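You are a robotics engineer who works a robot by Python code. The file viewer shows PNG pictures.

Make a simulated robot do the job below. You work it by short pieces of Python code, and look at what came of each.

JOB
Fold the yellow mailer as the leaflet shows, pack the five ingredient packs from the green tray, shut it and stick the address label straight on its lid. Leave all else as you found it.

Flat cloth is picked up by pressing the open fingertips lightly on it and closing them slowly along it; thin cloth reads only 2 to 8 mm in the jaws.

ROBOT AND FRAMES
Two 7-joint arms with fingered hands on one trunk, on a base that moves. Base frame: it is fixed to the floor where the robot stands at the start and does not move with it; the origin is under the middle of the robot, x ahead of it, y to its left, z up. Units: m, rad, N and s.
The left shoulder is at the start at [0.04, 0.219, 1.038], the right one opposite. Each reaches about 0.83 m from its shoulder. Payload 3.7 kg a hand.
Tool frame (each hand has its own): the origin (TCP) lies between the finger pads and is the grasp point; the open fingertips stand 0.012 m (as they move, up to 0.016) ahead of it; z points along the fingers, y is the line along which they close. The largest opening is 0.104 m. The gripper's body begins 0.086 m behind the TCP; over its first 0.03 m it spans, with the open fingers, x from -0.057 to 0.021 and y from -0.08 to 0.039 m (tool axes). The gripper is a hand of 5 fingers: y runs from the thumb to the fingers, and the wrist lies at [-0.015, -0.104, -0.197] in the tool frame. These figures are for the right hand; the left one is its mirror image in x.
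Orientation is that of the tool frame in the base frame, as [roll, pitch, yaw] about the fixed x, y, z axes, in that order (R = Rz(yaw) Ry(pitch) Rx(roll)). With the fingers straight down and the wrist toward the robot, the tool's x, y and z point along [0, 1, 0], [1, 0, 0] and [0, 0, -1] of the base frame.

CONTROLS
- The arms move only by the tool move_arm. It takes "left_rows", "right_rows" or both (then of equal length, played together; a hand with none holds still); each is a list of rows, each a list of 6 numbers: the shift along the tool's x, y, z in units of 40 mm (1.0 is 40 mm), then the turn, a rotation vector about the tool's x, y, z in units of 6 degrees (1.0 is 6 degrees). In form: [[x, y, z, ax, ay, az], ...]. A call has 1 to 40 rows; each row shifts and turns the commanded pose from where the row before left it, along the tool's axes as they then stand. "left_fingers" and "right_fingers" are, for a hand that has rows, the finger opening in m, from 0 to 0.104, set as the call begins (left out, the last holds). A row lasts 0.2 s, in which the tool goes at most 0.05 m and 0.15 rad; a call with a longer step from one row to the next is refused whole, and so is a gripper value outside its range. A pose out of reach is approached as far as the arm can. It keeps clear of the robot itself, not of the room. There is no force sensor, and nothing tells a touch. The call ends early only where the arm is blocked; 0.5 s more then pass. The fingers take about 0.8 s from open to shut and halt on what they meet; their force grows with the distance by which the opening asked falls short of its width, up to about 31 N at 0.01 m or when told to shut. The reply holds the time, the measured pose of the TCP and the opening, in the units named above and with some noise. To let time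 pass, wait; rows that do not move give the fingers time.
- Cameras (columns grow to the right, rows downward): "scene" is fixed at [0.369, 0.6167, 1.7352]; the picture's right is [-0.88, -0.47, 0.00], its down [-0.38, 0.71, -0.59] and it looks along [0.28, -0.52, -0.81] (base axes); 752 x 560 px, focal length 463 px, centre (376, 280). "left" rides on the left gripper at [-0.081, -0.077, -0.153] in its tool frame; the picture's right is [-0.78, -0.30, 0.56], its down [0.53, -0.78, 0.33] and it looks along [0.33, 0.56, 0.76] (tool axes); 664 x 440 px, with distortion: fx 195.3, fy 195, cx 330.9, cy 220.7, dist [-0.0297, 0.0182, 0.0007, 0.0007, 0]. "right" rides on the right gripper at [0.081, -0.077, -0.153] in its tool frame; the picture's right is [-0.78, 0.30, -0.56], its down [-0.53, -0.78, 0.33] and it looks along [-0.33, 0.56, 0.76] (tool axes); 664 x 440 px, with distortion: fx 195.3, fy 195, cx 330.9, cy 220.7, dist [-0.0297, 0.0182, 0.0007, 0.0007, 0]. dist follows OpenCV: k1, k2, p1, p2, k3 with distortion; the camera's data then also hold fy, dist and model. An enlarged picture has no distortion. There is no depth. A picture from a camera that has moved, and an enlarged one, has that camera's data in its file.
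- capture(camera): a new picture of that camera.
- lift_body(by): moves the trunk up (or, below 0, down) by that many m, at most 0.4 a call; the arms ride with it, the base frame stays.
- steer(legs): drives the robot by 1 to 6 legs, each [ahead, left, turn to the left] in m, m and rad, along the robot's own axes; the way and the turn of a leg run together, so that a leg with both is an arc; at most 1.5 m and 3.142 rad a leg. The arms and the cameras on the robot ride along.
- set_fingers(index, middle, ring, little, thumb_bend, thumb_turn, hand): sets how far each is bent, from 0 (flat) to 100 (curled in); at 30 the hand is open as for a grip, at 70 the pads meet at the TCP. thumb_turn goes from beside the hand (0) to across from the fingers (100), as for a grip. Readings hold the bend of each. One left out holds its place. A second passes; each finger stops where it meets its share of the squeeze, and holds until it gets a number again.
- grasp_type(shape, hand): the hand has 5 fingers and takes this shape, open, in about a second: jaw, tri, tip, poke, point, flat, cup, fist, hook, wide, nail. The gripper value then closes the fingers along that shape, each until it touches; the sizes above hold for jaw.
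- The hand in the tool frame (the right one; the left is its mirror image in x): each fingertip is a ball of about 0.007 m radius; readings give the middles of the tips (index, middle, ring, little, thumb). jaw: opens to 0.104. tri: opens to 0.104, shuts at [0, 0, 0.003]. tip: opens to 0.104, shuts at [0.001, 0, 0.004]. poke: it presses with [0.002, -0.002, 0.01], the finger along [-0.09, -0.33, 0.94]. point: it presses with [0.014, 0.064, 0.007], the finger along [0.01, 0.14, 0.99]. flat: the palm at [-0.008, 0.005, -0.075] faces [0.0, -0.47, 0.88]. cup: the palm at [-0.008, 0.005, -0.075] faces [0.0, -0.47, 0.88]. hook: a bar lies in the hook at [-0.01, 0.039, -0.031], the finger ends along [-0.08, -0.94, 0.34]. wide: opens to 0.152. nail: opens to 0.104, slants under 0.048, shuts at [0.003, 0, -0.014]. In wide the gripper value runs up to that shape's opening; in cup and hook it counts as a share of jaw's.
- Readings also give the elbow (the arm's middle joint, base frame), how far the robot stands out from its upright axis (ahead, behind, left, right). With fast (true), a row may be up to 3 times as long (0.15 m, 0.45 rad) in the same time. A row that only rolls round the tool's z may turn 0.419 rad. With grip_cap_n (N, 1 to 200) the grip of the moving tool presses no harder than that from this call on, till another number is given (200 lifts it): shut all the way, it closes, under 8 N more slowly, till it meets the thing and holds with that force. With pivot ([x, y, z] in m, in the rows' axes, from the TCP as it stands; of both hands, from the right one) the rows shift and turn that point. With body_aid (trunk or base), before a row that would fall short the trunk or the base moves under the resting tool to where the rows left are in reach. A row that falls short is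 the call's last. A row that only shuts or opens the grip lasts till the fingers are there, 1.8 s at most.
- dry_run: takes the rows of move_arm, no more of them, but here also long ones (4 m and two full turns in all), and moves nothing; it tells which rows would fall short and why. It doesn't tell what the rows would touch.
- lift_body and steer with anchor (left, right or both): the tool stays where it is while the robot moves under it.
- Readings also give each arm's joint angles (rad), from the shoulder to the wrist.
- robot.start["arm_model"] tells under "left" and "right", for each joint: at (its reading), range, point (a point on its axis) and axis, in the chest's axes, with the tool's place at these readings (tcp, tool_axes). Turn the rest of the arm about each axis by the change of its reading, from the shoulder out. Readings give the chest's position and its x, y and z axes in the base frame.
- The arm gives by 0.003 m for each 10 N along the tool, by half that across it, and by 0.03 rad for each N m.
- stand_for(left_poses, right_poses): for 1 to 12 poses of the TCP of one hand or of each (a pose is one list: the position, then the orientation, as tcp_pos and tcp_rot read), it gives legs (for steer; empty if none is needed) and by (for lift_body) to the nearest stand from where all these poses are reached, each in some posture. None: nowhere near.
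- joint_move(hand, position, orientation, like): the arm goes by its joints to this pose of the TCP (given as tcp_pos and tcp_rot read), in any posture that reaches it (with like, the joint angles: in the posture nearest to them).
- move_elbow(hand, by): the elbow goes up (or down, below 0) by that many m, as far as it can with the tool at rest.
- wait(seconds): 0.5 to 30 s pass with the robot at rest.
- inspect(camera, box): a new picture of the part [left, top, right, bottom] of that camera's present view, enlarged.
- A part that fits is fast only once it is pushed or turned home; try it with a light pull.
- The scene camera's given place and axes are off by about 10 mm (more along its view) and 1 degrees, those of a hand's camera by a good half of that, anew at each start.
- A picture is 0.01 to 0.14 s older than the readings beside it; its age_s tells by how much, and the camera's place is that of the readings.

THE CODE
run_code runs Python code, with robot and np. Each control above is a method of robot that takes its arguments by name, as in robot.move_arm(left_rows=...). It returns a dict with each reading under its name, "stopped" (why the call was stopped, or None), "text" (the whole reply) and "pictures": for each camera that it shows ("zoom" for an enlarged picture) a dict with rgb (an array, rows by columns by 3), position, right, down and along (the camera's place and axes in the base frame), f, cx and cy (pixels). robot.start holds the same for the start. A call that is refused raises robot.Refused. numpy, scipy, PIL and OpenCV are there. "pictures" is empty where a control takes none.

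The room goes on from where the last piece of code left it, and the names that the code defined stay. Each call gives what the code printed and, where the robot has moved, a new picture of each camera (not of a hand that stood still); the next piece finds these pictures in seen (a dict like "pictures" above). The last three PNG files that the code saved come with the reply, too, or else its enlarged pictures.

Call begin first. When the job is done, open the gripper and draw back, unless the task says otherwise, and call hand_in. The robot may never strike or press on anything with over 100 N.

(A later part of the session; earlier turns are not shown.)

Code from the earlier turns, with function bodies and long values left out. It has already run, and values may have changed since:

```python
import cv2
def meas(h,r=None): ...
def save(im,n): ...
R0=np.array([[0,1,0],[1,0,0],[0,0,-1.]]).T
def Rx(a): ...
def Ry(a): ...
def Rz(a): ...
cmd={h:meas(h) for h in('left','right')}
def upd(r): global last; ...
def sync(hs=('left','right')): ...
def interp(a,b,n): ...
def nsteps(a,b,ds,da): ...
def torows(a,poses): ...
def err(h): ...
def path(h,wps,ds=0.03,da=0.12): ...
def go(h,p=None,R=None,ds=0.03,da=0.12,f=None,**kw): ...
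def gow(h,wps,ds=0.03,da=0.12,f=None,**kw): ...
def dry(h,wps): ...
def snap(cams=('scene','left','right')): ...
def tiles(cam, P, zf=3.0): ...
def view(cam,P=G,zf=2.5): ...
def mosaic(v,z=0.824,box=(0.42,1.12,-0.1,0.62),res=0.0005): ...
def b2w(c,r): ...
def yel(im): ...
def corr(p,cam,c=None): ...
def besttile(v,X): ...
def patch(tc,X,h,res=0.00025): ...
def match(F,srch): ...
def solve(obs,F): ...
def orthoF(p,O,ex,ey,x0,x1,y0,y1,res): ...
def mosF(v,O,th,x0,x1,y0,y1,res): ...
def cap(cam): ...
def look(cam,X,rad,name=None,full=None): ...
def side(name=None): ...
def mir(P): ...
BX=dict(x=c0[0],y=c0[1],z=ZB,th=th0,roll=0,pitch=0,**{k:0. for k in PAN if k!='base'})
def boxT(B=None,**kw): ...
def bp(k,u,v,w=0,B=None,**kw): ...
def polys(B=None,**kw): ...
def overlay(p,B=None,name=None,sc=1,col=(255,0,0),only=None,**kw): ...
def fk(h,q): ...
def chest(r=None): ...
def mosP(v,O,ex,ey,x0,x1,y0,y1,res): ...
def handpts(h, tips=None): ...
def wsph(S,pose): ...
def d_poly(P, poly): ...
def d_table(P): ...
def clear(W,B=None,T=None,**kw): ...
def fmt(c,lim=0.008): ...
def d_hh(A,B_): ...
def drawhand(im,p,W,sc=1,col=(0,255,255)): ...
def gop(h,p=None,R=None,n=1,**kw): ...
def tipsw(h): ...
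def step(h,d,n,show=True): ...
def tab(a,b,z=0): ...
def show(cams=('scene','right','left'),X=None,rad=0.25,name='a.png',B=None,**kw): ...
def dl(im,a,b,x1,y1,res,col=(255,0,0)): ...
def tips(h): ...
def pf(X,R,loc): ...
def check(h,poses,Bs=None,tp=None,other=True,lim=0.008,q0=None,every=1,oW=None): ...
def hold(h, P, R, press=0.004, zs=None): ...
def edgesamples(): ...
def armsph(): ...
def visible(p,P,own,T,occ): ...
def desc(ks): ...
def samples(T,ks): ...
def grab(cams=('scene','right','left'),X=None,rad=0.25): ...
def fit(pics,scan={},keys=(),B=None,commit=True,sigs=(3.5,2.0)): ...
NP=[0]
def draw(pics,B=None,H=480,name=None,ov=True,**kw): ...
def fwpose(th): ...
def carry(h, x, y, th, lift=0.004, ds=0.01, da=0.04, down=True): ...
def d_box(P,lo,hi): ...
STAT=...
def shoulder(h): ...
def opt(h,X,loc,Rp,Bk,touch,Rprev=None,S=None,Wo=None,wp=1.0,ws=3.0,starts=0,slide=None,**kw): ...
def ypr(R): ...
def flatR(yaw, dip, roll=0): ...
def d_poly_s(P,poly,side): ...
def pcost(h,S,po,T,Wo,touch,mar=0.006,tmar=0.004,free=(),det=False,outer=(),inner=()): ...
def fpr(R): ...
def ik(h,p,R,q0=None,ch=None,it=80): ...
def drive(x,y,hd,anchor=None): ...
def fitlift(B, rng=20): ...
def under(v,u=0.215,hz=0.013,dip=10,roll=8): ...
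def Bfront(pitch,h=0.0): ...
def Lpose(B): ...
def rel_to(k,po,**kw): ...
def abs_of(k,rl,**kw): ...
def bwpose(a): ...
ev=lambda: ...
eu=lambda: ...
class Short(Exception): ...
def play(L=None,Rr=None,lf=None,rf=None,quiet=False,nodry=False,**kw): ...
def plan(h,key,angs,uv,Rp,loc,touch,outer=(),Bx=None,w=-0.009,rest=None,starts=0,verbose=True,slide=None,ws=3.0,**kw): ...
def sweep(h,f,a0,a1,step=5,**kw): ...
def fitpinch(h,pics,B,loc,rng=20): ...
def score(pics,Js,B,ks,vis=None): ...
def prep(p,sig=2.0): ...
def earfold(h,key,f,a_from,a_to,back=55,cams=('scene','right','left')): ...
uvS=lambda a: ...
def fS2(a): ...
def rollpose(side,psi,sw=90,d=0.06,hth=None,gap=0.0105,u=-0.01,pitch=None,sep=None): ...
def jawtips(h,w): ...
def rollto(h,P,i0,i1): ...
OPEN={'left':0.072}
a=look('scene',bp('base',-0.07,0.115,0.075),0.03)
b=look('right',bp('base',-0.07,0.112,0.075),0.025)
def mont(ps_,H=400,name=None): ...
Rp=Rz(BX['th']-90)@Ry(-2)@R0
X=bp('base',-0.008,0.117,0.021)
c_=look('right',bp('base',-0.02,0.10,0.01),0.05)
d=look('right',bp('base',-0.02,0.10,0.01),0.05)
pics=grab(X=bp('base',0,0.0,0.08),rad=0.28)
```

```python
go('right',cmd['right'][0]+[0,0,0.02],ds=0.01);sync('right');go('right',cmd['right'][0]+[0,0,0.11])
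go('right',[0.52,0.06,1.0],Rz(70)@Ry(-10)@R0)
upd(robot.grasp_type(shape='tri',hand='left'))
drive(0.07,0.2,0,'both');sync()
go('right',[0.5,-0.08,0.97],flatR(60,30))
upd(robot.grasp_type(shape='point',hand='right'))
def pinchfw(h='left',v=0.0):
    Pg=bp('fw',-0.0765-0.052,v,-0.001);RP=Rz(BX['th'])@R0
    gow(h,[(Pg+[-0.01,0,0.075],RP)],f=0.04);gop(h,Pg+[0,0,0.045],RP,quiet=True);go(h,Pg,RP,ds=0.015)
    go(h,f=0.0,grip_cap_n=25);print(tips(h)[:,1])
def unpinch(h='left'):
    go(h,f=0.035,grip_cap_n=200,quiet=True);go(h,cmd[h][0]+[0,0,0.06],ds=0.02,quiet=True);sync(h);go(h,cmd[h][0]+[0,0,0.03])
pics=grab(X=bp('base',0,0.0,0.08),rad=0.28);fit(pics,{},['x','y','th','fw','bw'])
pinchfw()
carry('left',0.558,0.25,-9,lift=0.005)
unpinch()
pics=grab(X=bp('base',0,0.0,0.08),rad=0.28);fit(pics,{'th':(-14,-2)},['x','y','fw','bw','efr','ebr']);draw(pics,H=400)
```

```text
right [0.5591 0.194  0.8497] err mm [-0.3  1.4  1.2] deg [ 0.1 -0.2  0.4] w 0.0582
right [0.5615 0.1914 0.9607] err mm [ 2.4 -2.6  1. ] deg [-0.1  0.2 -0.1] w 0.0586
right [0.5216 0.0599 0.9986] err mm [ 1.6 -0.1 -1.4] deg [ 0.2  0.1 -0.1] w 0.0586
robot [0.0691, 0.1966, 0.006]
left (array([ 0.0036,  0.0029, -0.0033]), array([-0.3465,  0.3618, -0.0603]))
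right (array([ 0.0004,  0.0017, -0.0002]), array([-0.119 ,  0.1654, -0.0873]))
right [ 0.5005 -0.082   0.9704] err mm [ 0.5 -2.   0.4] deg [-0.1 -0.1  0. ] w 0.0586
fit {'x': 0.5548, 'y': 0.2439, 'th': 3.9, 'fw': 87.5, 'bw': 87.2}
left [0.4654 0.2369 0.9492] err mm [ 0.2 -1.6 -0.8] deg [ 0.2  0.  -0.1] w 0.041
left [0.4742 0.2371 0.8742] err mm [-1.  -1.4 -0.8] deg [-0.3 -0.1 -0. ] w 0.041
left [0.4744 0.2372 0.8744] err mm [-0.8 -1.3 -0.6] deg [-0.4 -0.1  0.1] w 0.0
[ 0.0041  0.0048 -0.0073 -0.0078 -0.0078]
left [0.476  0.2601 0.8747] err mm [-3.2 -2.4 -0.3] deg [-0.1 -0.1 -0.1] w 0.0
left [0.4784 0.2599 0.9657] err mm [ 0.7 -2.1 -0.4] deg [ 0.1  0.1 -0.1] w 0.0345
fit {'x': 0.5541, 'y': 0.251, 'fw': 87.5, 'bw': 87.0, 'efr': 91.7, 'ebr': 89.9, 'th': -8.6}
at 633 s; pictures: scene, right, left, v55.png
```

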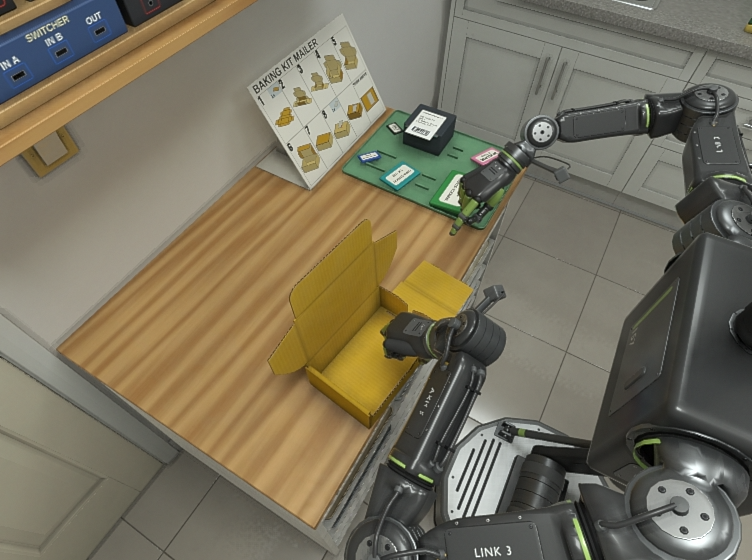

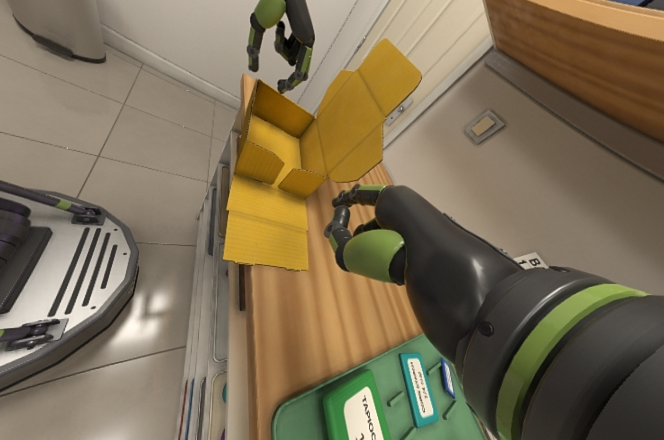

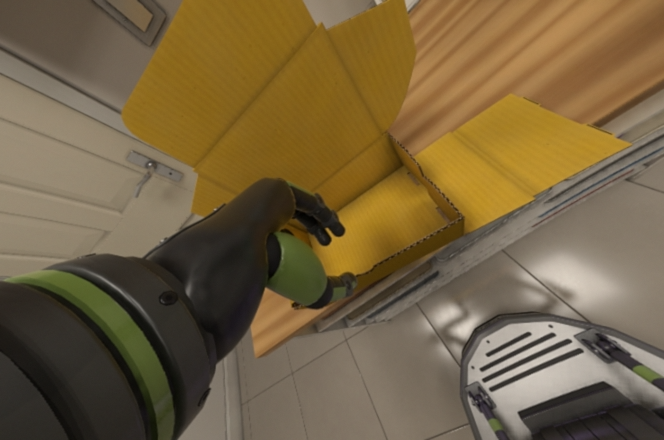

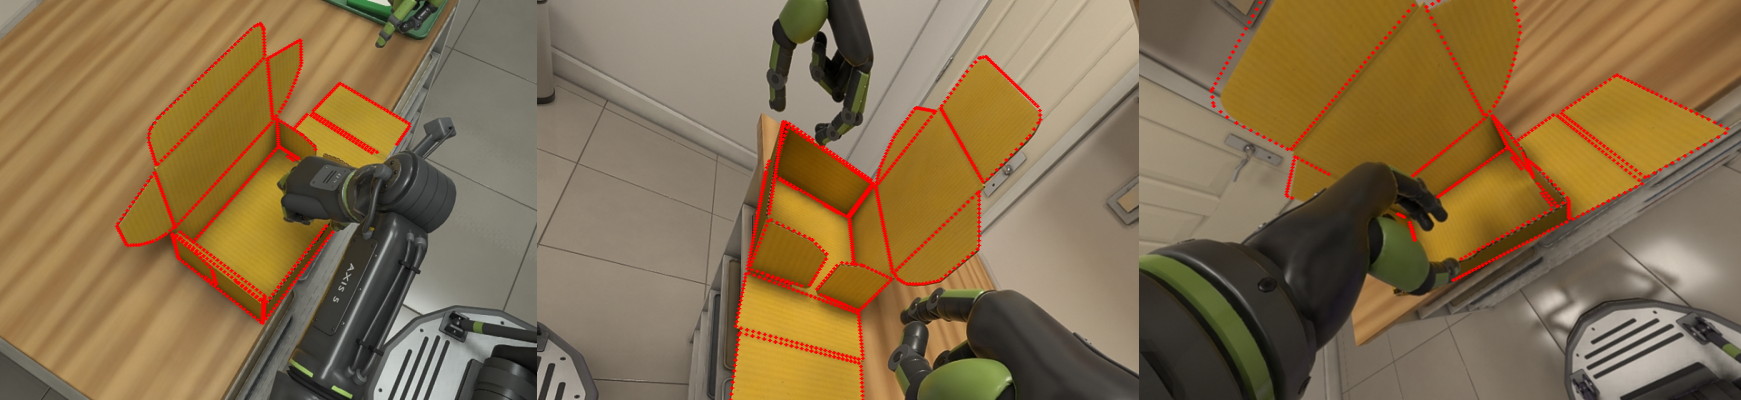

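```python
go('left',cmd['left'][0]+[0,0,0.02]);upd(robot.grasp_type(shape='jaw',hand='left'))
RI=Rz(BX['th']-88)@R0;X=bp('base',0.002,0.025,0)
gow('left',[(bp('base',-0.04,0.025,0.15),Rz(BX['th']-45)@R0),(X+[0,0,0.12],RI)]);go('left',X+[0,0,0.035],ds=0.02)
hold('left',X,RI,press=0.006)
pics=grab(X=bp('base',0,0.0,0.08),rad=0.28);fit(pics,{},['x','y','th'])
ti=tips('right')[0]
uvS=lambda a:(np.interp(a,[25,70],[-0.064,-0.03]),-0.1865)
fS=plan('right','sr',[-14,0,15,30,50,70,90],uvS,lambda a:flatR(BX['th']+np.interp(a,[0,30,90],[38,40,70]),np.interp(a,[0,30,90],[-28,-22,0]),np.interp(a,[0,30,90],[-20,-14,0])),ti,(['sr'],[0,10]),outer=['sr','ir','tr'],rest=0,ws=1.0,tmar=0.005)
p0=fS(-14);w2=(p0[0]+[-0.045,-0.01,0],p0[1]);w1=(np.array([0.40,-0.05,0.85]),flatR(55,10))
check('right',path('right',[w1,w2,p0]),lim=0.015,every=2)
```

```text
left [0.4781 0.2617 0.9837] err mm [ 0.4 -0.3 -2.4] deg [ 0.1  0.1 -0.1] w 0.0345
left [0.5594 0.2757 0.9417] err mm [-0.4  0.3 -1.4] deg [-0.1  0.   0.2] w 0.0978
left [0.562  0.2758 0.8581] err mm [ 2.2  0.4 -0. ] deg [ 0.1 -0.2  0.4] w 0.0978
left hold err [-1.5 -1.5  5.9] [-0.7  0.1 -0.1] tips z [830.7 831.7 833.6 854.1 831.4]
fit {'x': 0.5539, 'y': 0.2507, 'th': -8.5}
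-14 [ 38. -27. -20.] {}  ik 0.2 m 0.46
0 [ 28. -29. -20.] {} sr:-0.4(10) ik 0.1 m 0.48
15 [ 31. -29. -19.] {} sr:-0.0(0) ik 0.0 m 0.58
30 [ 36. -27. -17.] {} sr:-0.0(0) ik 0.0 m 0.71
50 [ 43. -21. -14.] {} sr:0.0(0) ik 0.0 m 0.79
70 [ 51. -14. -10.] {} sr:0.0(0) ik 0.0 m 0.71
90 [60. -6. -5.] {'efr': 4.3} efr:3.9(0) sr:0.0(0) ik 0.0 m 0.68
0 {} [ 0.483 -0.075  0.95 ] ik 0.0 m 0.55  
2 {} [ 0.45  -0.065  0.91 ] ik 0.0 m 0.21  
4 {} [ 0.417 -0.055  0.87 ] ik 0.1 m 0.48  
6 {} [ 0.401 -0.04   0.837] ik 0.0 m 0.51  
8 {} [ 0.404 -0.019  0.811] ik 0.0 m 0.59  
10 {} [0.407 0.002 0.785] ik 0.0 m 0.39  
12 {} [0.41  0.023 0.759] ik 0.0 m 0.21  
14 {} [0.434 0.039 0.746] ik 0.0 m 0.15  
15 {} [0.457 0.044 0.746] ik 0.0 m 0.15 sr:14.7(10) table:14.1(0)
at 646 s; pictures: scene, left, 992_zoom.png, 994_zoom.png, 996_zoom.png
```

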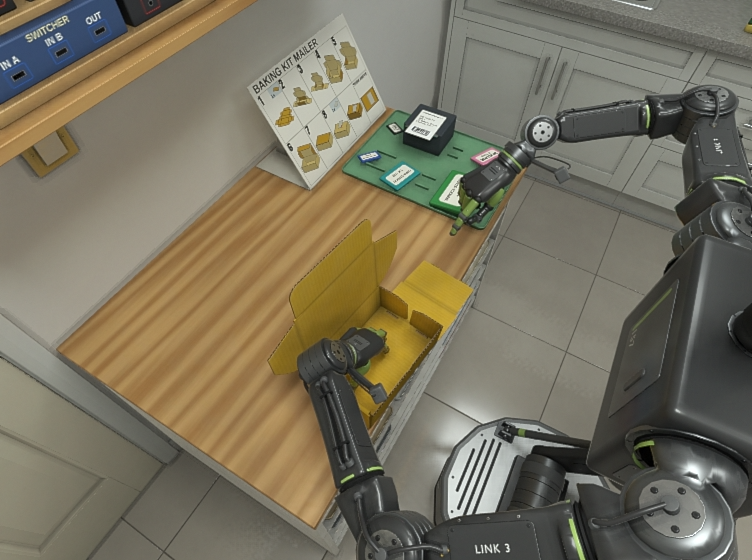

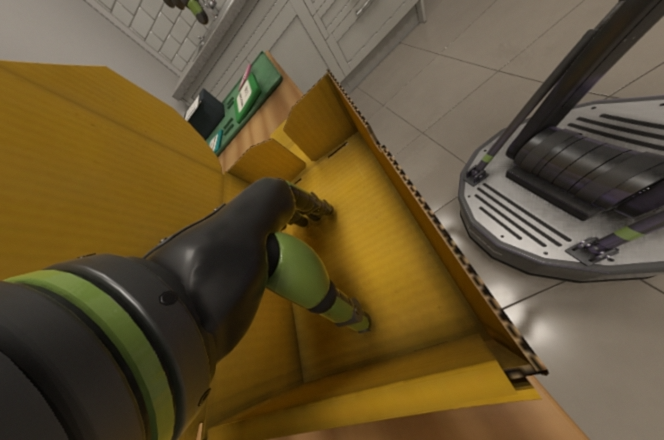

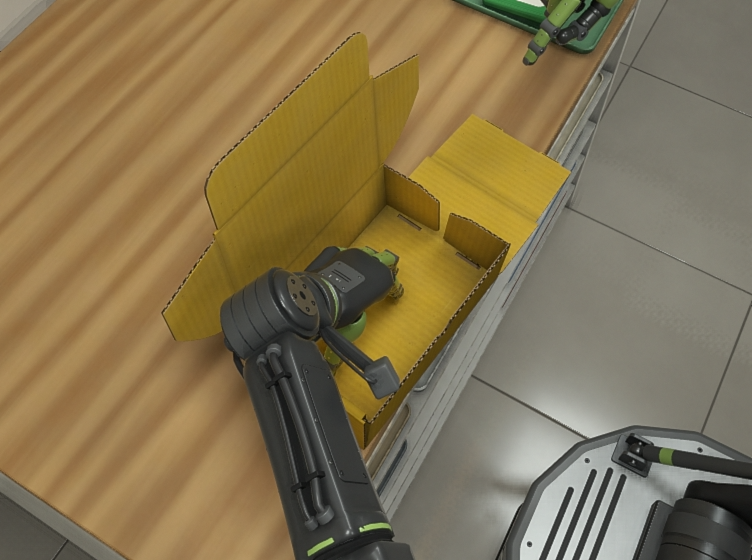

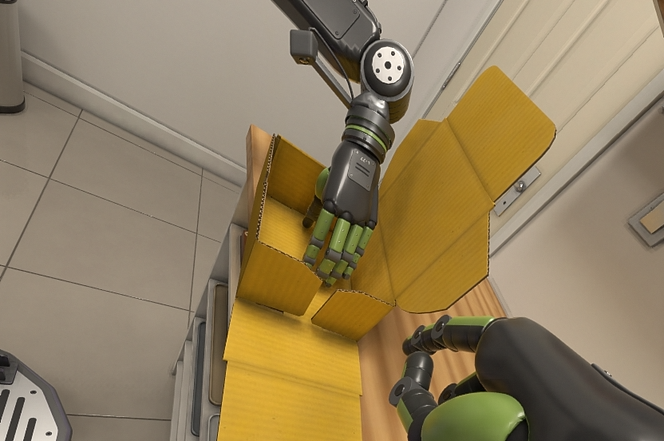

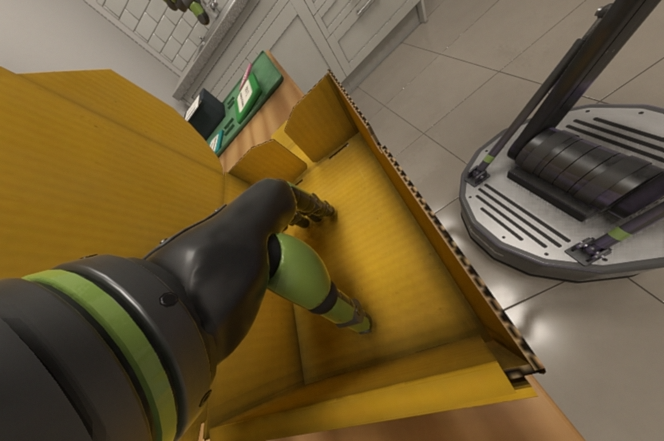

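```python
w1=(np.array([0.385,-0.05,0.85]),flatR(55,10));w2=(p0[0]+[-0.055,-0.01,0],p0[1])
S=handpts('right');print(min(min(v[0] for v in clear(wsph(S,po)).values()) for po in path('right',[w1,w2],ds=0.005)))
gow('right',[w1,w2]);gop('right',*p0,ds=0.012)
sweep('right',fS,-14,89,step=3);BX['sr']=89
Xc=bp('base',0,-0.13,0.06)
pics=grab(X=Xc,rad=0.2);fit(pics,{'sr':(78,96)},['ir','fw','bw']);draw(pics,H=400)
def fS2(a): return pf(bp('sr',-0.03,-0.1865,-0.009,sr=a),fS(89)[1],ti)
print(fmt(clear(wsph(handpts('right'),fS2(42)),sr=42),0.01))
sweep('right',fS2,89,42,step=4)
pics=grab(X=Xc,rad=0.2);fit(pics,{'sr':(38,80)},['ir','x','y','th']);draw(pics,H=400)
```

```text
0.030557537109788396
right [0.4017 0.0323 0.7458] err mm [-0.  -1.5  0.3] deg [ 0.2  0.  -0.2] w 0.0
right [0.4554 0.0422 0.7465] err mm [-1.3 -1.6  1. ] deg [-0.2 -0.1 -0.1] w 0.0
right [0.4925 0.0813 0.8428] err mm [-1.6 -2.   0.8] deg [-0.3  0.2 -0.1] w 0.0961
fit {'ir': -2.7, 'fw': 88.7, 'bw': 87.1, 'sr': 90.5}
sr:0.0(0) tr:3.6(10) ir:5.2(10)
right [0.4842 0.0382 0.8141] err mm [-3.3 -0.7  0.5] deg [-0.3  0.  -0. ] w 0.0
fit {'ir': -2.7, 'x': 0.5542, 'y': 0.2526, 'th': -8.6, 'sr': 63.6}
at 675 s; pictures: scene, right, v56.png, v57.png
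```

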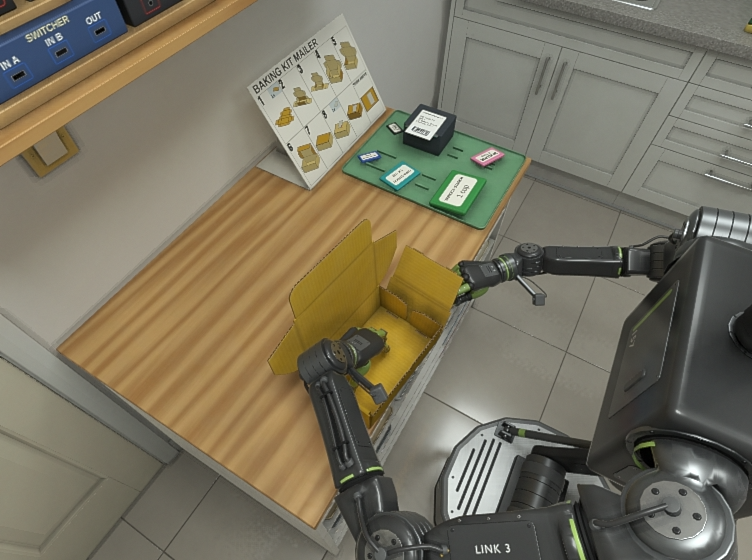

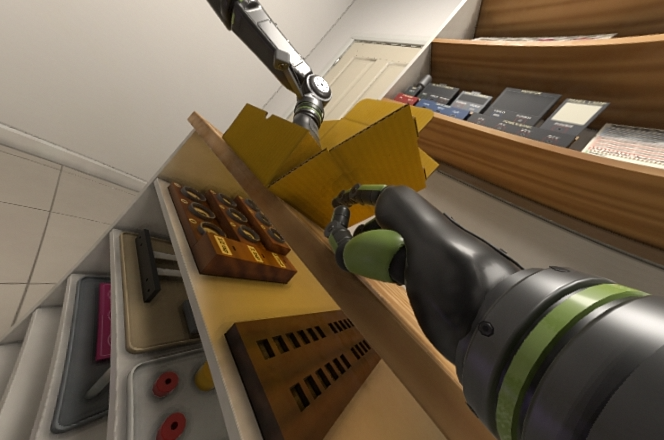

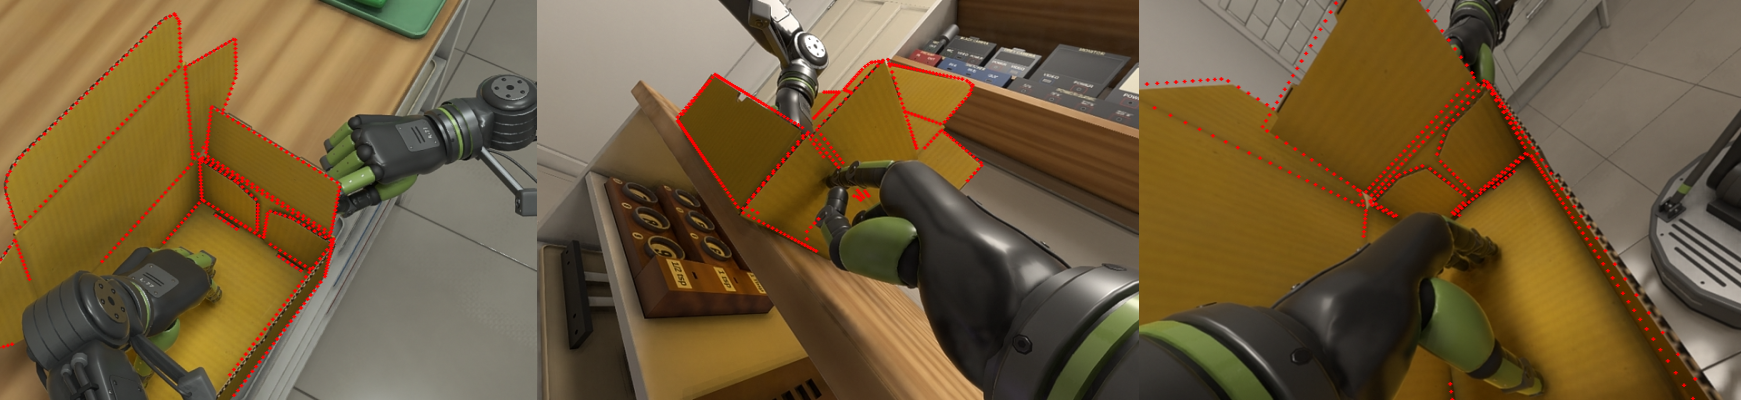

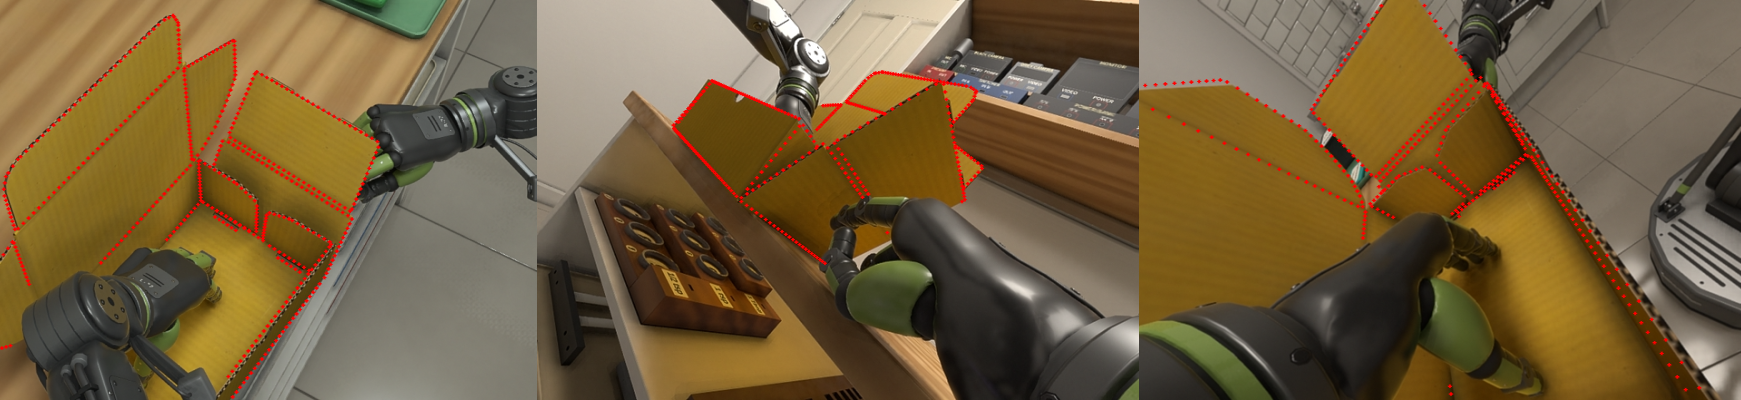

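```python
BX['ir']=0
go('right',cmd['right'][0]+[-0.03,-0.06,0.07])
go('right',[0.50,-0.05,0.99],Rz(BX['th']+90)@Ry(-45)@R0)
upd(robot.grasp_type(shape='jaw',hand='right'));go('right',f=0.072);OPEN['right']=0.072
go('left',cmd['left'][0]+[0,0,0.016],ds=0.01);go('left',f=0.06)
hold('left',bp('base',0.0,0.052,0),RI,press=0.006)
WP=[dict(psi=0,sw=55,pitch=-52,sep=0.0855),dict(psi=0,sw=75,pitch=-54,sep=0.0855),dict(psi=0,sw=90,pitch=-57,sep=0.0855),dict(psi=20,pitch=-58,sep=0.0855),dict(psi=40,pitch=-57,sep=0.0855),dict(psi=60,hth=0.062),dict(psi=75,hth=0.06),dict(psi=90,hth=0.056),dict(psi=105,hth=0.05),dict(psi=120,hth=0.044),dict(psi=135,hth=0.038,d=0.06),dict(psi=150,hth=0.028,d=0.062),dict(psi=160,hth=0.02,d=0.065)]
pics=grab(X=Xc,rad=0.25);fit(pics,{'sr':(55,75)},['x','y','th']);draw(pics,H=300)
q=None;Wo=wsph(handpts('left'),meas('left'))
for w in WP:
    po,op,pit,B=rollpose('r',**w);W=wsph(handpts('right',jawtips('right',op)),po);q,n,m,el=ik('right',*po,q)
    print(w['psi'],round(op,4),round(pit),po[0].round(3),fmt(clear(W,B),0.004),d_hh(W,Wo)[0],'tray %.0f'%(1000*(d_box(W[:,:3],*STAT[0])-W[:,3]).min()),'ik %.1f %.2f'%(n*1000,m))
```

```text
right [ 0.4556 -0.021   0.884 ] err mm [-1.9  0.1  0.4] deg [-0.3  0.1  0.1] w 0.0
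right [ 0.4986 -0.0502  0.9931] err mm [-1.4 -0.2  3.1] deg [-0.1  0.1  0.1] w 0.0
right [ 0.4987 -0.05    0.993 ] err mm [-1.3  0.   3. ] deg [-0.1  0.1  0.1] w 0.0717
left [0.5575 0.2759 0.8445] err mm [-2.3  0.5  0.4] deg [-0.   0.1 -0.2] w 0.0963
left [0.5578 0.2759 0.8448] err mm [-2.   0.5  0.7] deg [ 0.1  0.2 -0.2] w 0.0588
left hold err [ 0.2 -2.2  6.2] [-0.3 -0.  -0.4] tips z [831.  831.3 834.8 846.9 831.3]
fit {'x': 0.5539, 'y': 0.2513, 'th': -8.4, 'sr': 61.9}
0 0.072 -52 [0.509 0.013 0.908] ir:-1.9(11) 202.6 tray 41 ik 0.1 0.61
0 0.072 -54 [0.515 0.059 0.931] ir:-0.0(1) 170.7 tray 66 ik 0.0 0.71
0 0.072 -57 [0.521 0.098 0.937] ir:-0.0(1) 140.4 tray 81 ik 0.0 0.73
20 0.072 -58 [0.525 0.121 0.936] ir:-0.0(1) 120.6 tray 93 ik 0.0 0.74
40 0.072 -57 [0.527 0.141 0.929] sr:3.7(4) ir:0.0(1) 98.7 tray 106 ik 0.0 0.72
60 0.0742 -46 [0.529 0.15  0.919] sr:1.3(4) ir:0.0(1) 77.3 tray 141 ik 0.0 0.78
75 0.0729 -36 [0.53  0.155 0.912] sr:1.1(4) ir:0.0(1) 63.1 tray 173 ik 0.0 0.82
90 0.0709 -28 [0.53  0.158 0.902] sr:1.0(4) ir:0.0(1) 51.6 tray 200 ik 0.0 0.82
105 0.0674 -21 [0.53  0.159 0.891] sr:0.9(4) ir:0.0(1) 43.5 tray 219 ik 0.0 0.81
120 0.0611 -15 [0.53  0.158 0.88 ] sr:0.8(4) ir:0.0(1) 40.6 tray 235 ik 0.0 0.78
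135 0.0521 -9 [0.53  0.155 0.87 ] sr:0.7(4) ir:0.0(1) 42.0 tray 248 ik 0.0 0.76
150 0.042 -7 [0.529 0.15  0.858] sr:0.7(4) ir:0.0(1) 41.9 tray 246 ik 0.0 0.77
160 0.0339 -6 [0.528 0.146 0.85 ] sr:0.7(4) ir:0.0(1) 43.8 tray 239 ik 0.0 0.79
at 689 s; pictures: scene, right, left, v58.png
```

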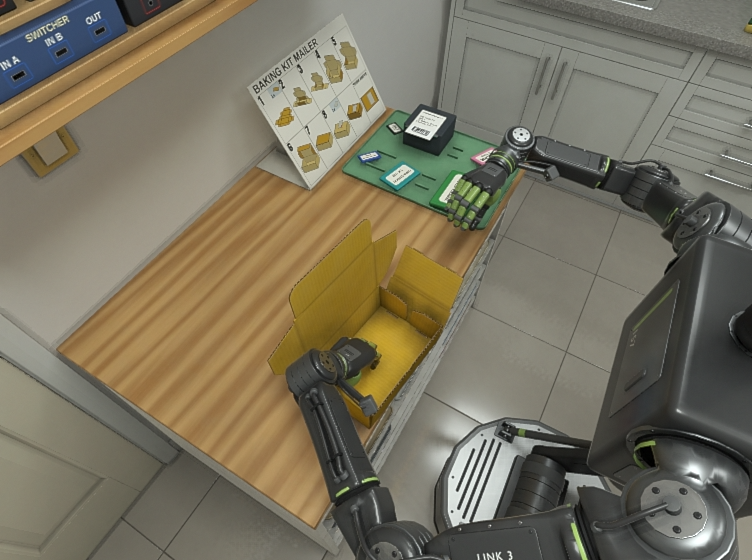

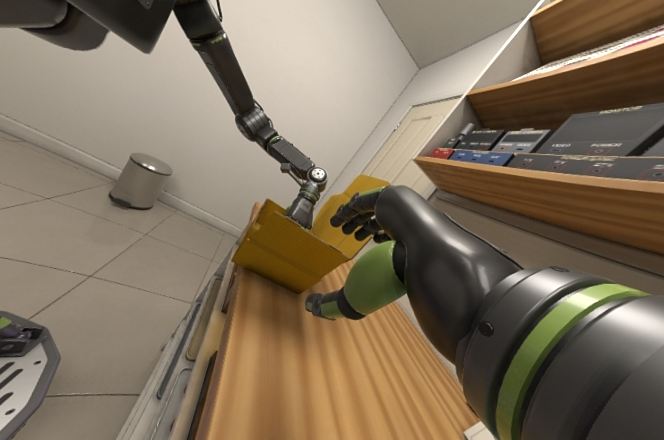

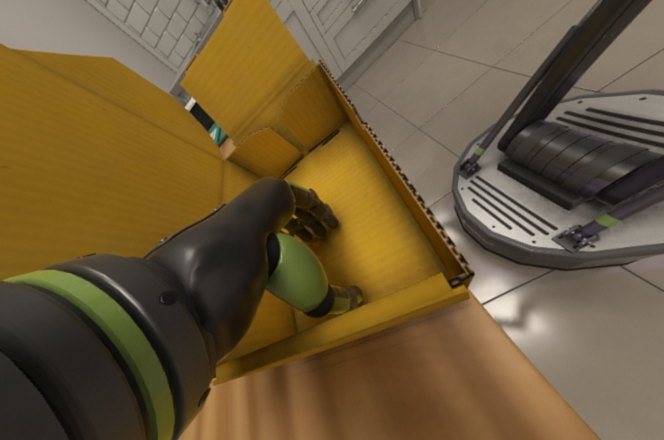

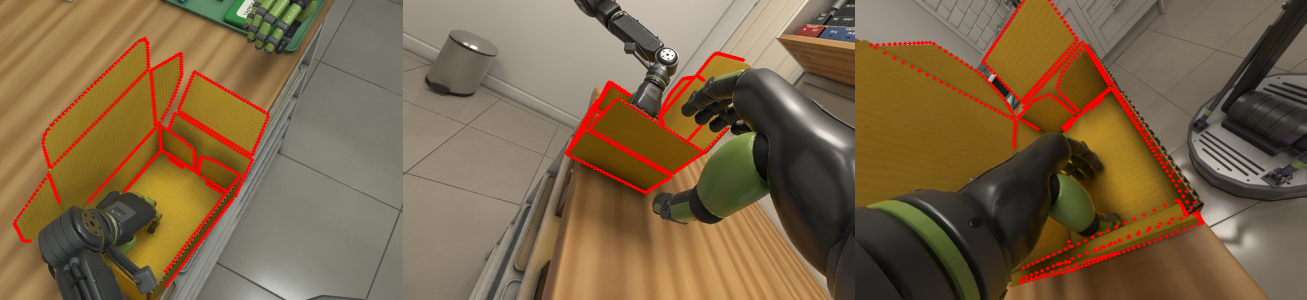

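```python
P_=[rollpose('r',**w) for w in WP]
p0=P_[0][0];go('right',p0[0]-ev()*0.025+[0,0,0.01],p0[1]);gop('right',*p0,ds=0.01)
gow('right',[p[0] for p in P_[1:6]],ds=0.008,da=0.06)
rollto('right',P_,6,9)
BX.update(sr=92,tr=60,ir=60)
pics=grab(X=bp('base',0,-0.09,0.06),rad=0.13);fit(pics,{'sr':(82,100),'ir':(30,90)},['tr','fw','bw']);draw([pics[0],pics[2]],H=480,ov=False)
```

```text
right [ 0.5045 -0.0106  0.9179] err mm [-0.5  1.1 -0. ] deg [-0.2  0.1 -0.1] w 0.0717
right [0.5091 0.0132 0.9077] err mm [ 0.5  0.1 -0.2] deg [ 0.1 -0.3 -0.1] w 0.0717
right [0.5274 0.1488 0.9196] err mm [-1.5 -1.6  0.2] deg [ 0.3 -0.2 -0.2] w 0.073
6 err [-0.4 -1.5 -0.4] [ 0.1 -0.2 -0.1] tips y [ 0.0433  0.0436  0.0442 -0.0438] other [ 1.7 -1.2  6.5]
7 err [-0.3 -2.   2. ] [ 0.2 -0.3 -0.1] tips y [ 0.0433  0.0438  0.0442 -0.0438] other [ 1.7 -1.1  6.5]
8 err [-0.3 -1.5  0.7] [ 0.1 -0.4 -0. ] tips y [ 0.0416  0.0422  0.0416 -0.0417] other [ 1.7 -1.   6.5]
9 err [0.4 0.4 1.9] [ 0.2 -0.2  0. ] tips y [ 0.0366  0.0368  0.0387 -0.0402] other [ 1.7 -1.   6.5]
fit {'tr': 59.3, 'fw': 88.4, 'bw': 87.0, 'sr': 92.0, 'ir': 57.6}
at 700 s; pictures: scene, right, left, v59.png
```

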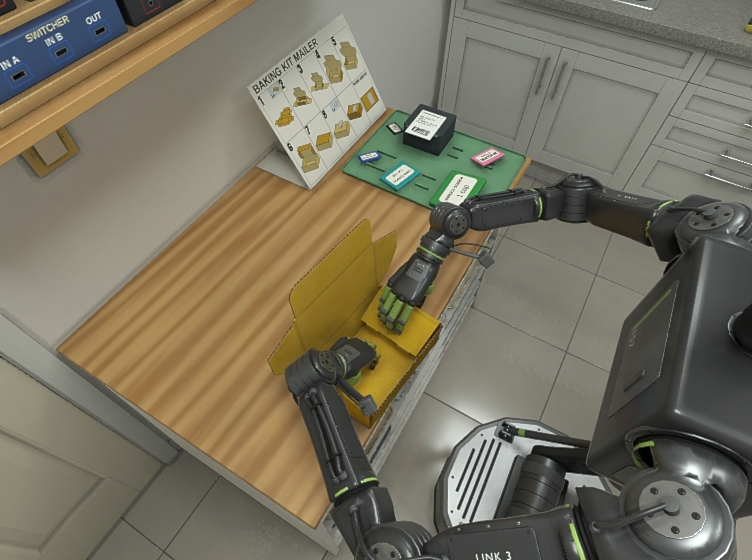

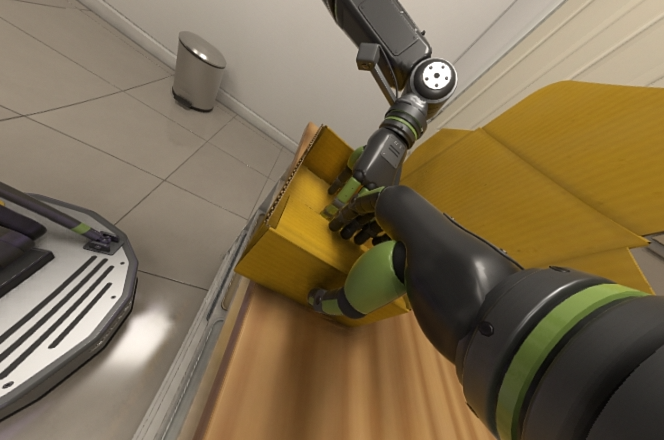

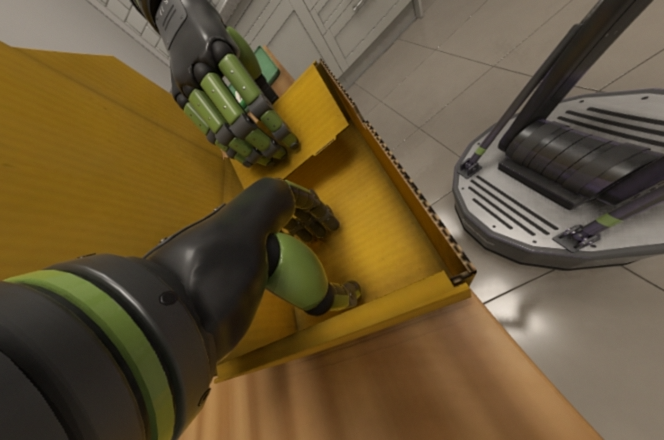

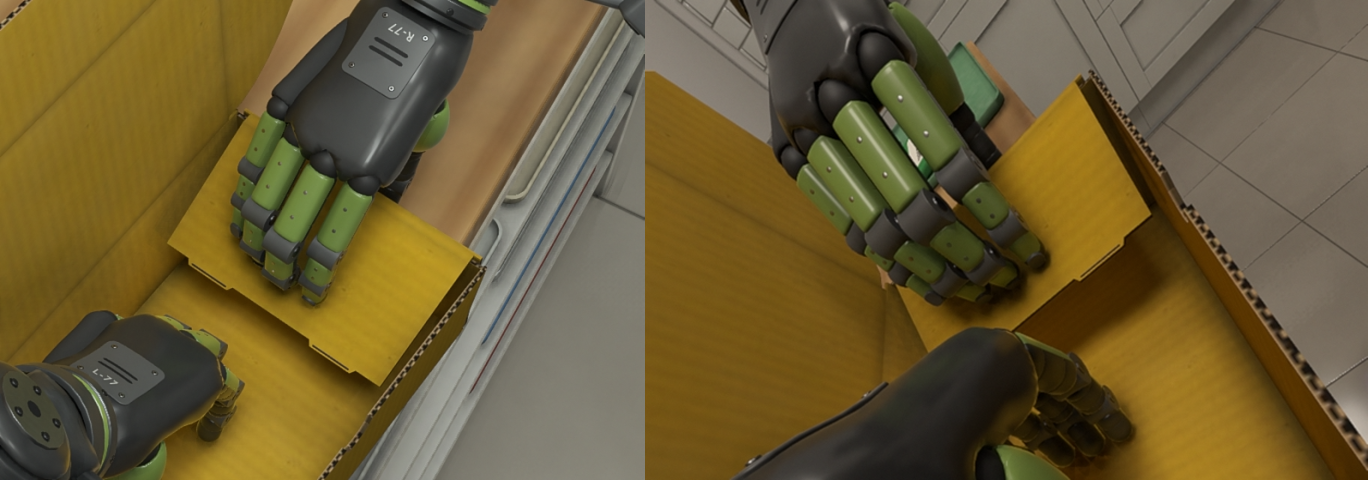

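```python
rollto('right',P_,10,12)
Rp=Rz(BX['th']+90)@Ry(-2)@R0;X=bp('base',-0.008,-0.117,0.021)
go('right',X,Rp,ds=0.004,f=0.04)
go('right',f=0.0);print(tips('right')[:,1],err('left'))
c_=look('left',bp('base',-0.02,-0.10,0.01),0.05)
go('right',X+[0,0,0.004],ds=0.002);print(tips('right')[:,1],err('left'))
d=look('left',bp('base',-0.02,-0.10,0.01),0.05);mont([c_,d],440)
```

```text
10 err [ 0.8 -0.6  0.3] [-0.2 -0.4  0. ] tips y [ 0.0324  0.032   0.0292 -0.0317] other [ 1.7 -0.9  6.5]
11 err [ 2.1 -1.  -0.8] [-0.1 -0.5 -0.2] tips y [ 0.0256  0.0255  0.0239 -0.0251] other [ 1.7 -0.9  6.5]
12 err [ 0.3 -2.5  2. ] [-0.  -0.1 -0.4] tips y [ 0.0191  0.0192  0.0209 -0.0176] other [ 1.5 -1.4  6.5]
right [0.5293 0.1379 0.8475] err mm [0.4 1.2 3.4] deg [ 0.3 -0.5  0.2] w 0.0385
right [0.5289 0.1328 0.8441] err mm [ 0.  -3.9 -0. ] deg [ 0.1 -0.4  0.1] w 0.023
[ 0.0225  0.0232  0.0232  0.025  -0.0066] (array([ 0.0017, -0.0015,  0.0065]), array([-0.1741, -0.2105, -0.0089]))
right [0.5274 0.1322 0.8442] err mm [-1.5 -4.5 -3.9] deg [-0.2 -0.1  0. ] w 0.0178
[0.0191 0.0195 0.0202 0.0197 0.0011] (array([ 0.0028, -0.0016,  0.0051]), array([-0.4519, -0.1209,  0.1053]))
at 708 s; pictures: scene, right, v60.png
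```

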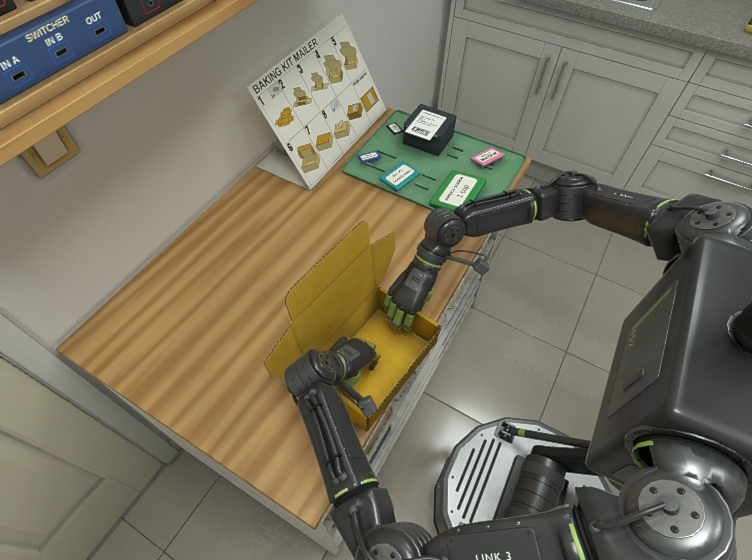

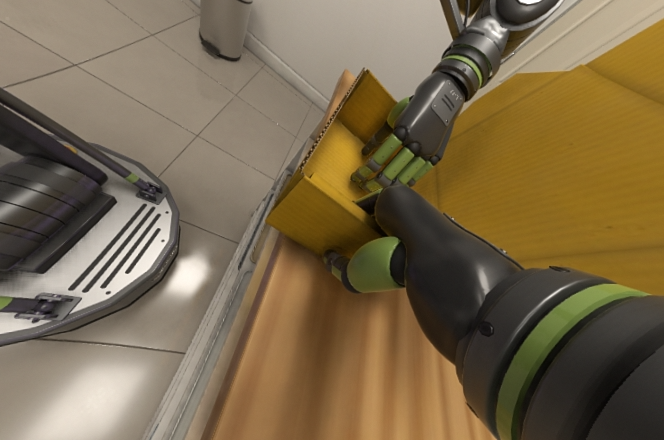

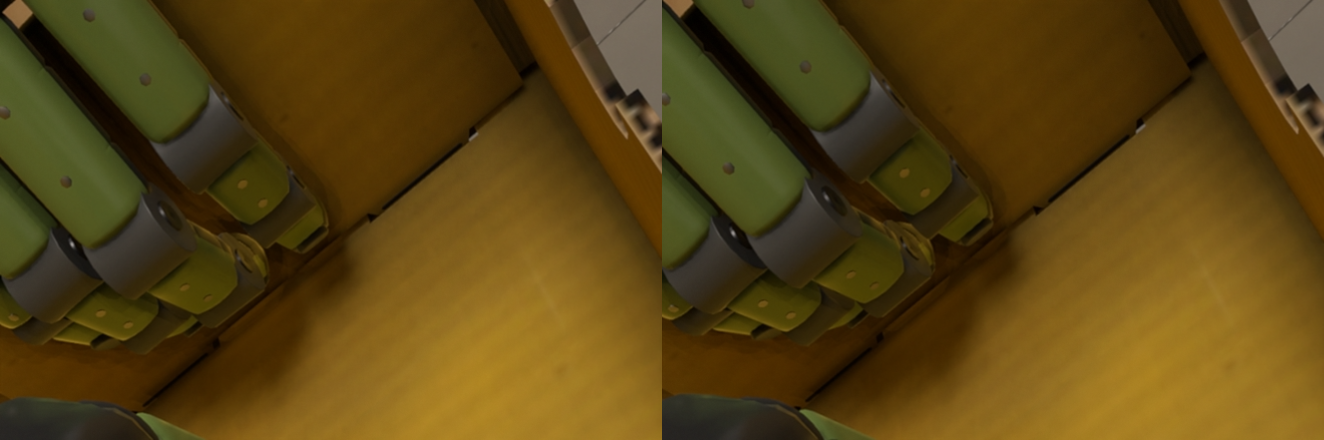

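```python
go('right',X,ds=0.003)
go('right',f=0.055)
go('right',cmd['right'][0]+[0,0,0.10],ds=0.015);sync('right')
go('right',[0.50,0.0,0.99],Rz(65)@Ry(-15)@R0)
BX.update(sr=91,tr=90,ir=90)
a=look('left',bp('base',-0.0,-0.11,0.03),0.08)
go('left',cmd['left'][0]+[0,0,0.02],ds=0.01);sync('left');go('left',cmd['left'][0]+[0,0,0.11])
go('left',[0.48,0.47,0.99],Rz(-65)@Ry(-15)@R0)
pics=grab(X=bp('base',0,0.0,0.08),rad=0.24);fit(pics,{'fw':(80,96),'bw':(80,96)},['x','y','th','sl','sr','lid']);draw(pics,H=400)
mont([a,look('scene',bp('base',-0.0,0,0.05),0.15)],480)
```

```text
right [0.5283 0.1328 0.8431] err mm [-0.6 -3.9 -1. ] deg [-0.1 -0.2  0. ] w 0.0164
right [0.5287 0.1358 0.8441] err mm [-0.2 -0.9 -0. ] deg [-0.1 -0.3  0.2] w 0.0549
right [0.529  0.1383 0.9463] err mm [0.1 1.6 2.2] deg [-0.1 -0.3  0.2] w 0.055
right [ 0.4977 -0.002   0.9878] err mm [-2.3 -2.  -2.2] deg [ 0.3  0.2 -0.4] w 0.055
left [0.5632 0.3037 0.8479] err mm [ 1.3 -0.4 -0.6] deg [-0.1 -0.  -0.1] w 0.0584
left [0.5614 0.3013 0.9609] err mm [-1.8 -2.4  3. ] deg [0. 0. 0.] w 0.0586
left [0.4787 0.4705 0.9893] err mm [-1.3  0.5 -0.7] deg [ 0.1 -0.   0. ] w 0.0589
fit {'x': 0.5556, 'y': 0.2562, 'th': -9.0, 'sl': 88.8, 'sr': 91.0, 'lid': -0.7, 'fw': 87.9, 'bw': 86.9}
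at 718 s; pictures: scene, right, left, v61.png, v62.png
```

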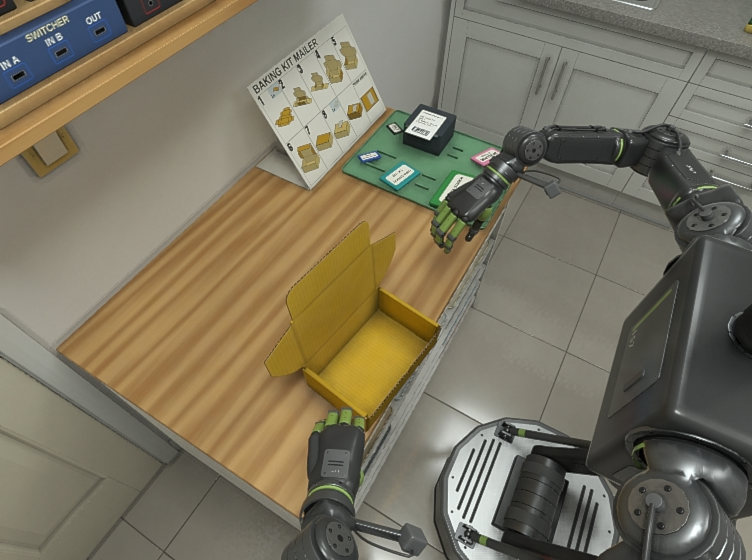

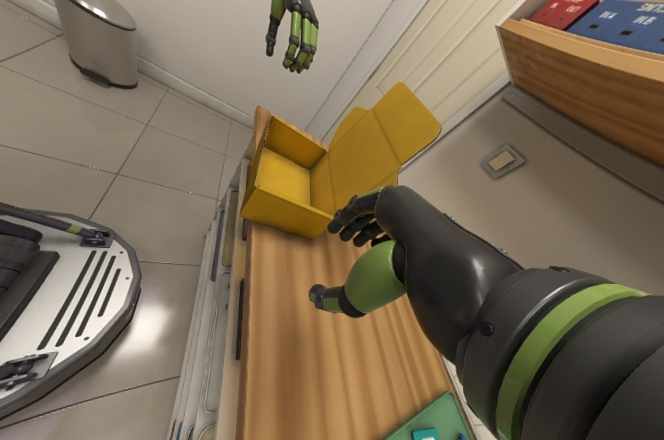

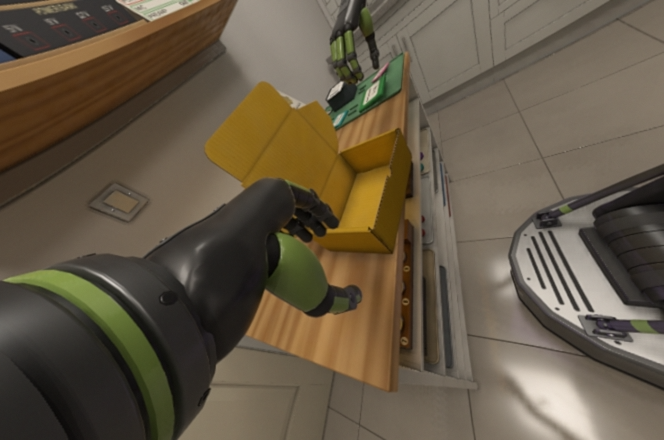

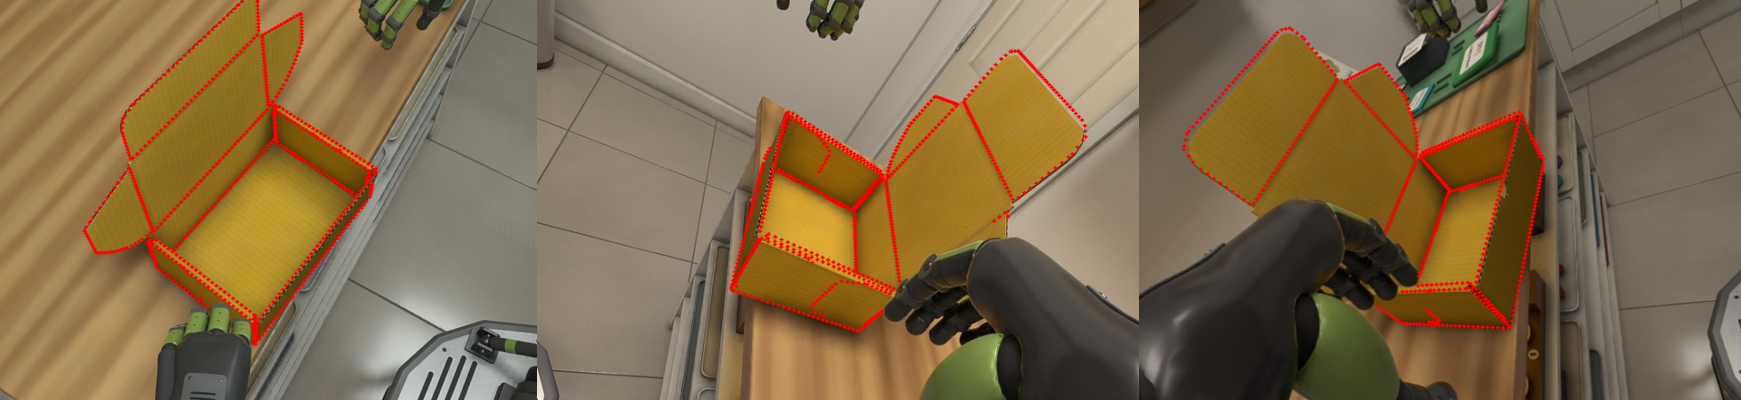

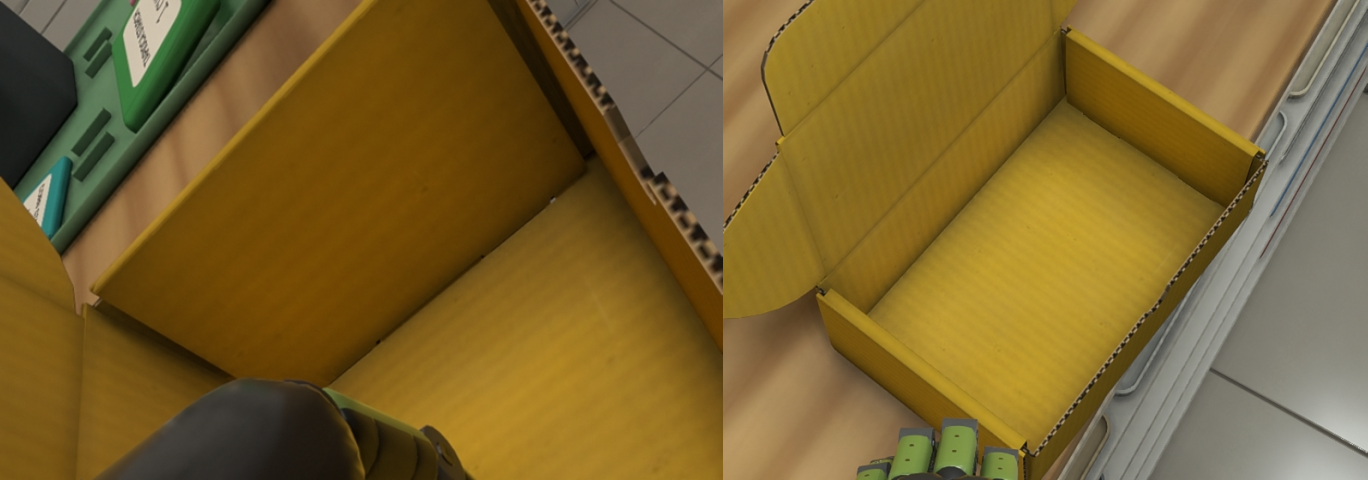

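```python
gow('right',[([0.5,-0.15,1.02],Rz(40)@Ry(-15)@R0),([0.52,-0.33,1.02],Rz(10)@Ry(-15)@R0)])
upd(robot.grasp_type(shape='tri',hand='left'))
go('left',[0.45,0.33,0.99],Rz(-25)@Ry(-5)@R0)
pinchfw()
carry('left',0.61,0.05,-1.7,lift=0.006)
unpinch()
go('left',[0.47,0.2,1.0],Rz(-30)@Ry(-10)@R0)
pics=grab(X=bp('base',0,0.0,0.08),rad=0.26);fit(pics,{'th':(-8,5)},['x','y','fw','bw','lid']);draw(pics,H=400)
```

```text
right [ 0.5177 -0.3328  1.0157] err mm [-2.3 -2.8 -4.3] deg [ 0.4  0.1 -0.3] w 0.055
left [0.4457 0.3275 0.9908] err mm [-4.3 -2.5  0.8] deg [ 0.  -0.1  0.1] w 0.102
left [0.466  0.2662 0.9511] err mm [-1.1 -2.4  1.1] deg [ 0.  -0.2  0. ] w 0.0435
left [0.4754 0.27   0.8724] err mm [-1.7  1.4 -2.6] deg [-0.1  0.4 -0.1] w 0.0393
left [0.4757 0.2696 0.8726] err mm [-1.4  1.  -2.4] deg [-0.1  0.4 -0.1] w 0.0
[ 0.0037  0.0032 -0.007  -0.0075 -0.0094]
left [0.5317 0.0523 0.8746] err mm [ 1.1 -0.1 -0.4] deg [ 0.1 -0.1 -0.2] w 0.0
left [0.5288 0.053  0.9613] err mm [-1.4 -1.1 -0.9] deg [-0.1  0.  -0. ] w 0.0352
left [0.4683 0.1943 1.0019] err mm [-1.7 -5.7  1.9] deg [-0.3  0.   0.3] w 0.0352
fit {'x': 0.6073, 'y': 0.0629, 'fw': 85.7, 'bw': 87.2, 'lid': -1.0, 'th': 6.8}
at 740 s; pictures: scene, right, left, v63.png
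```

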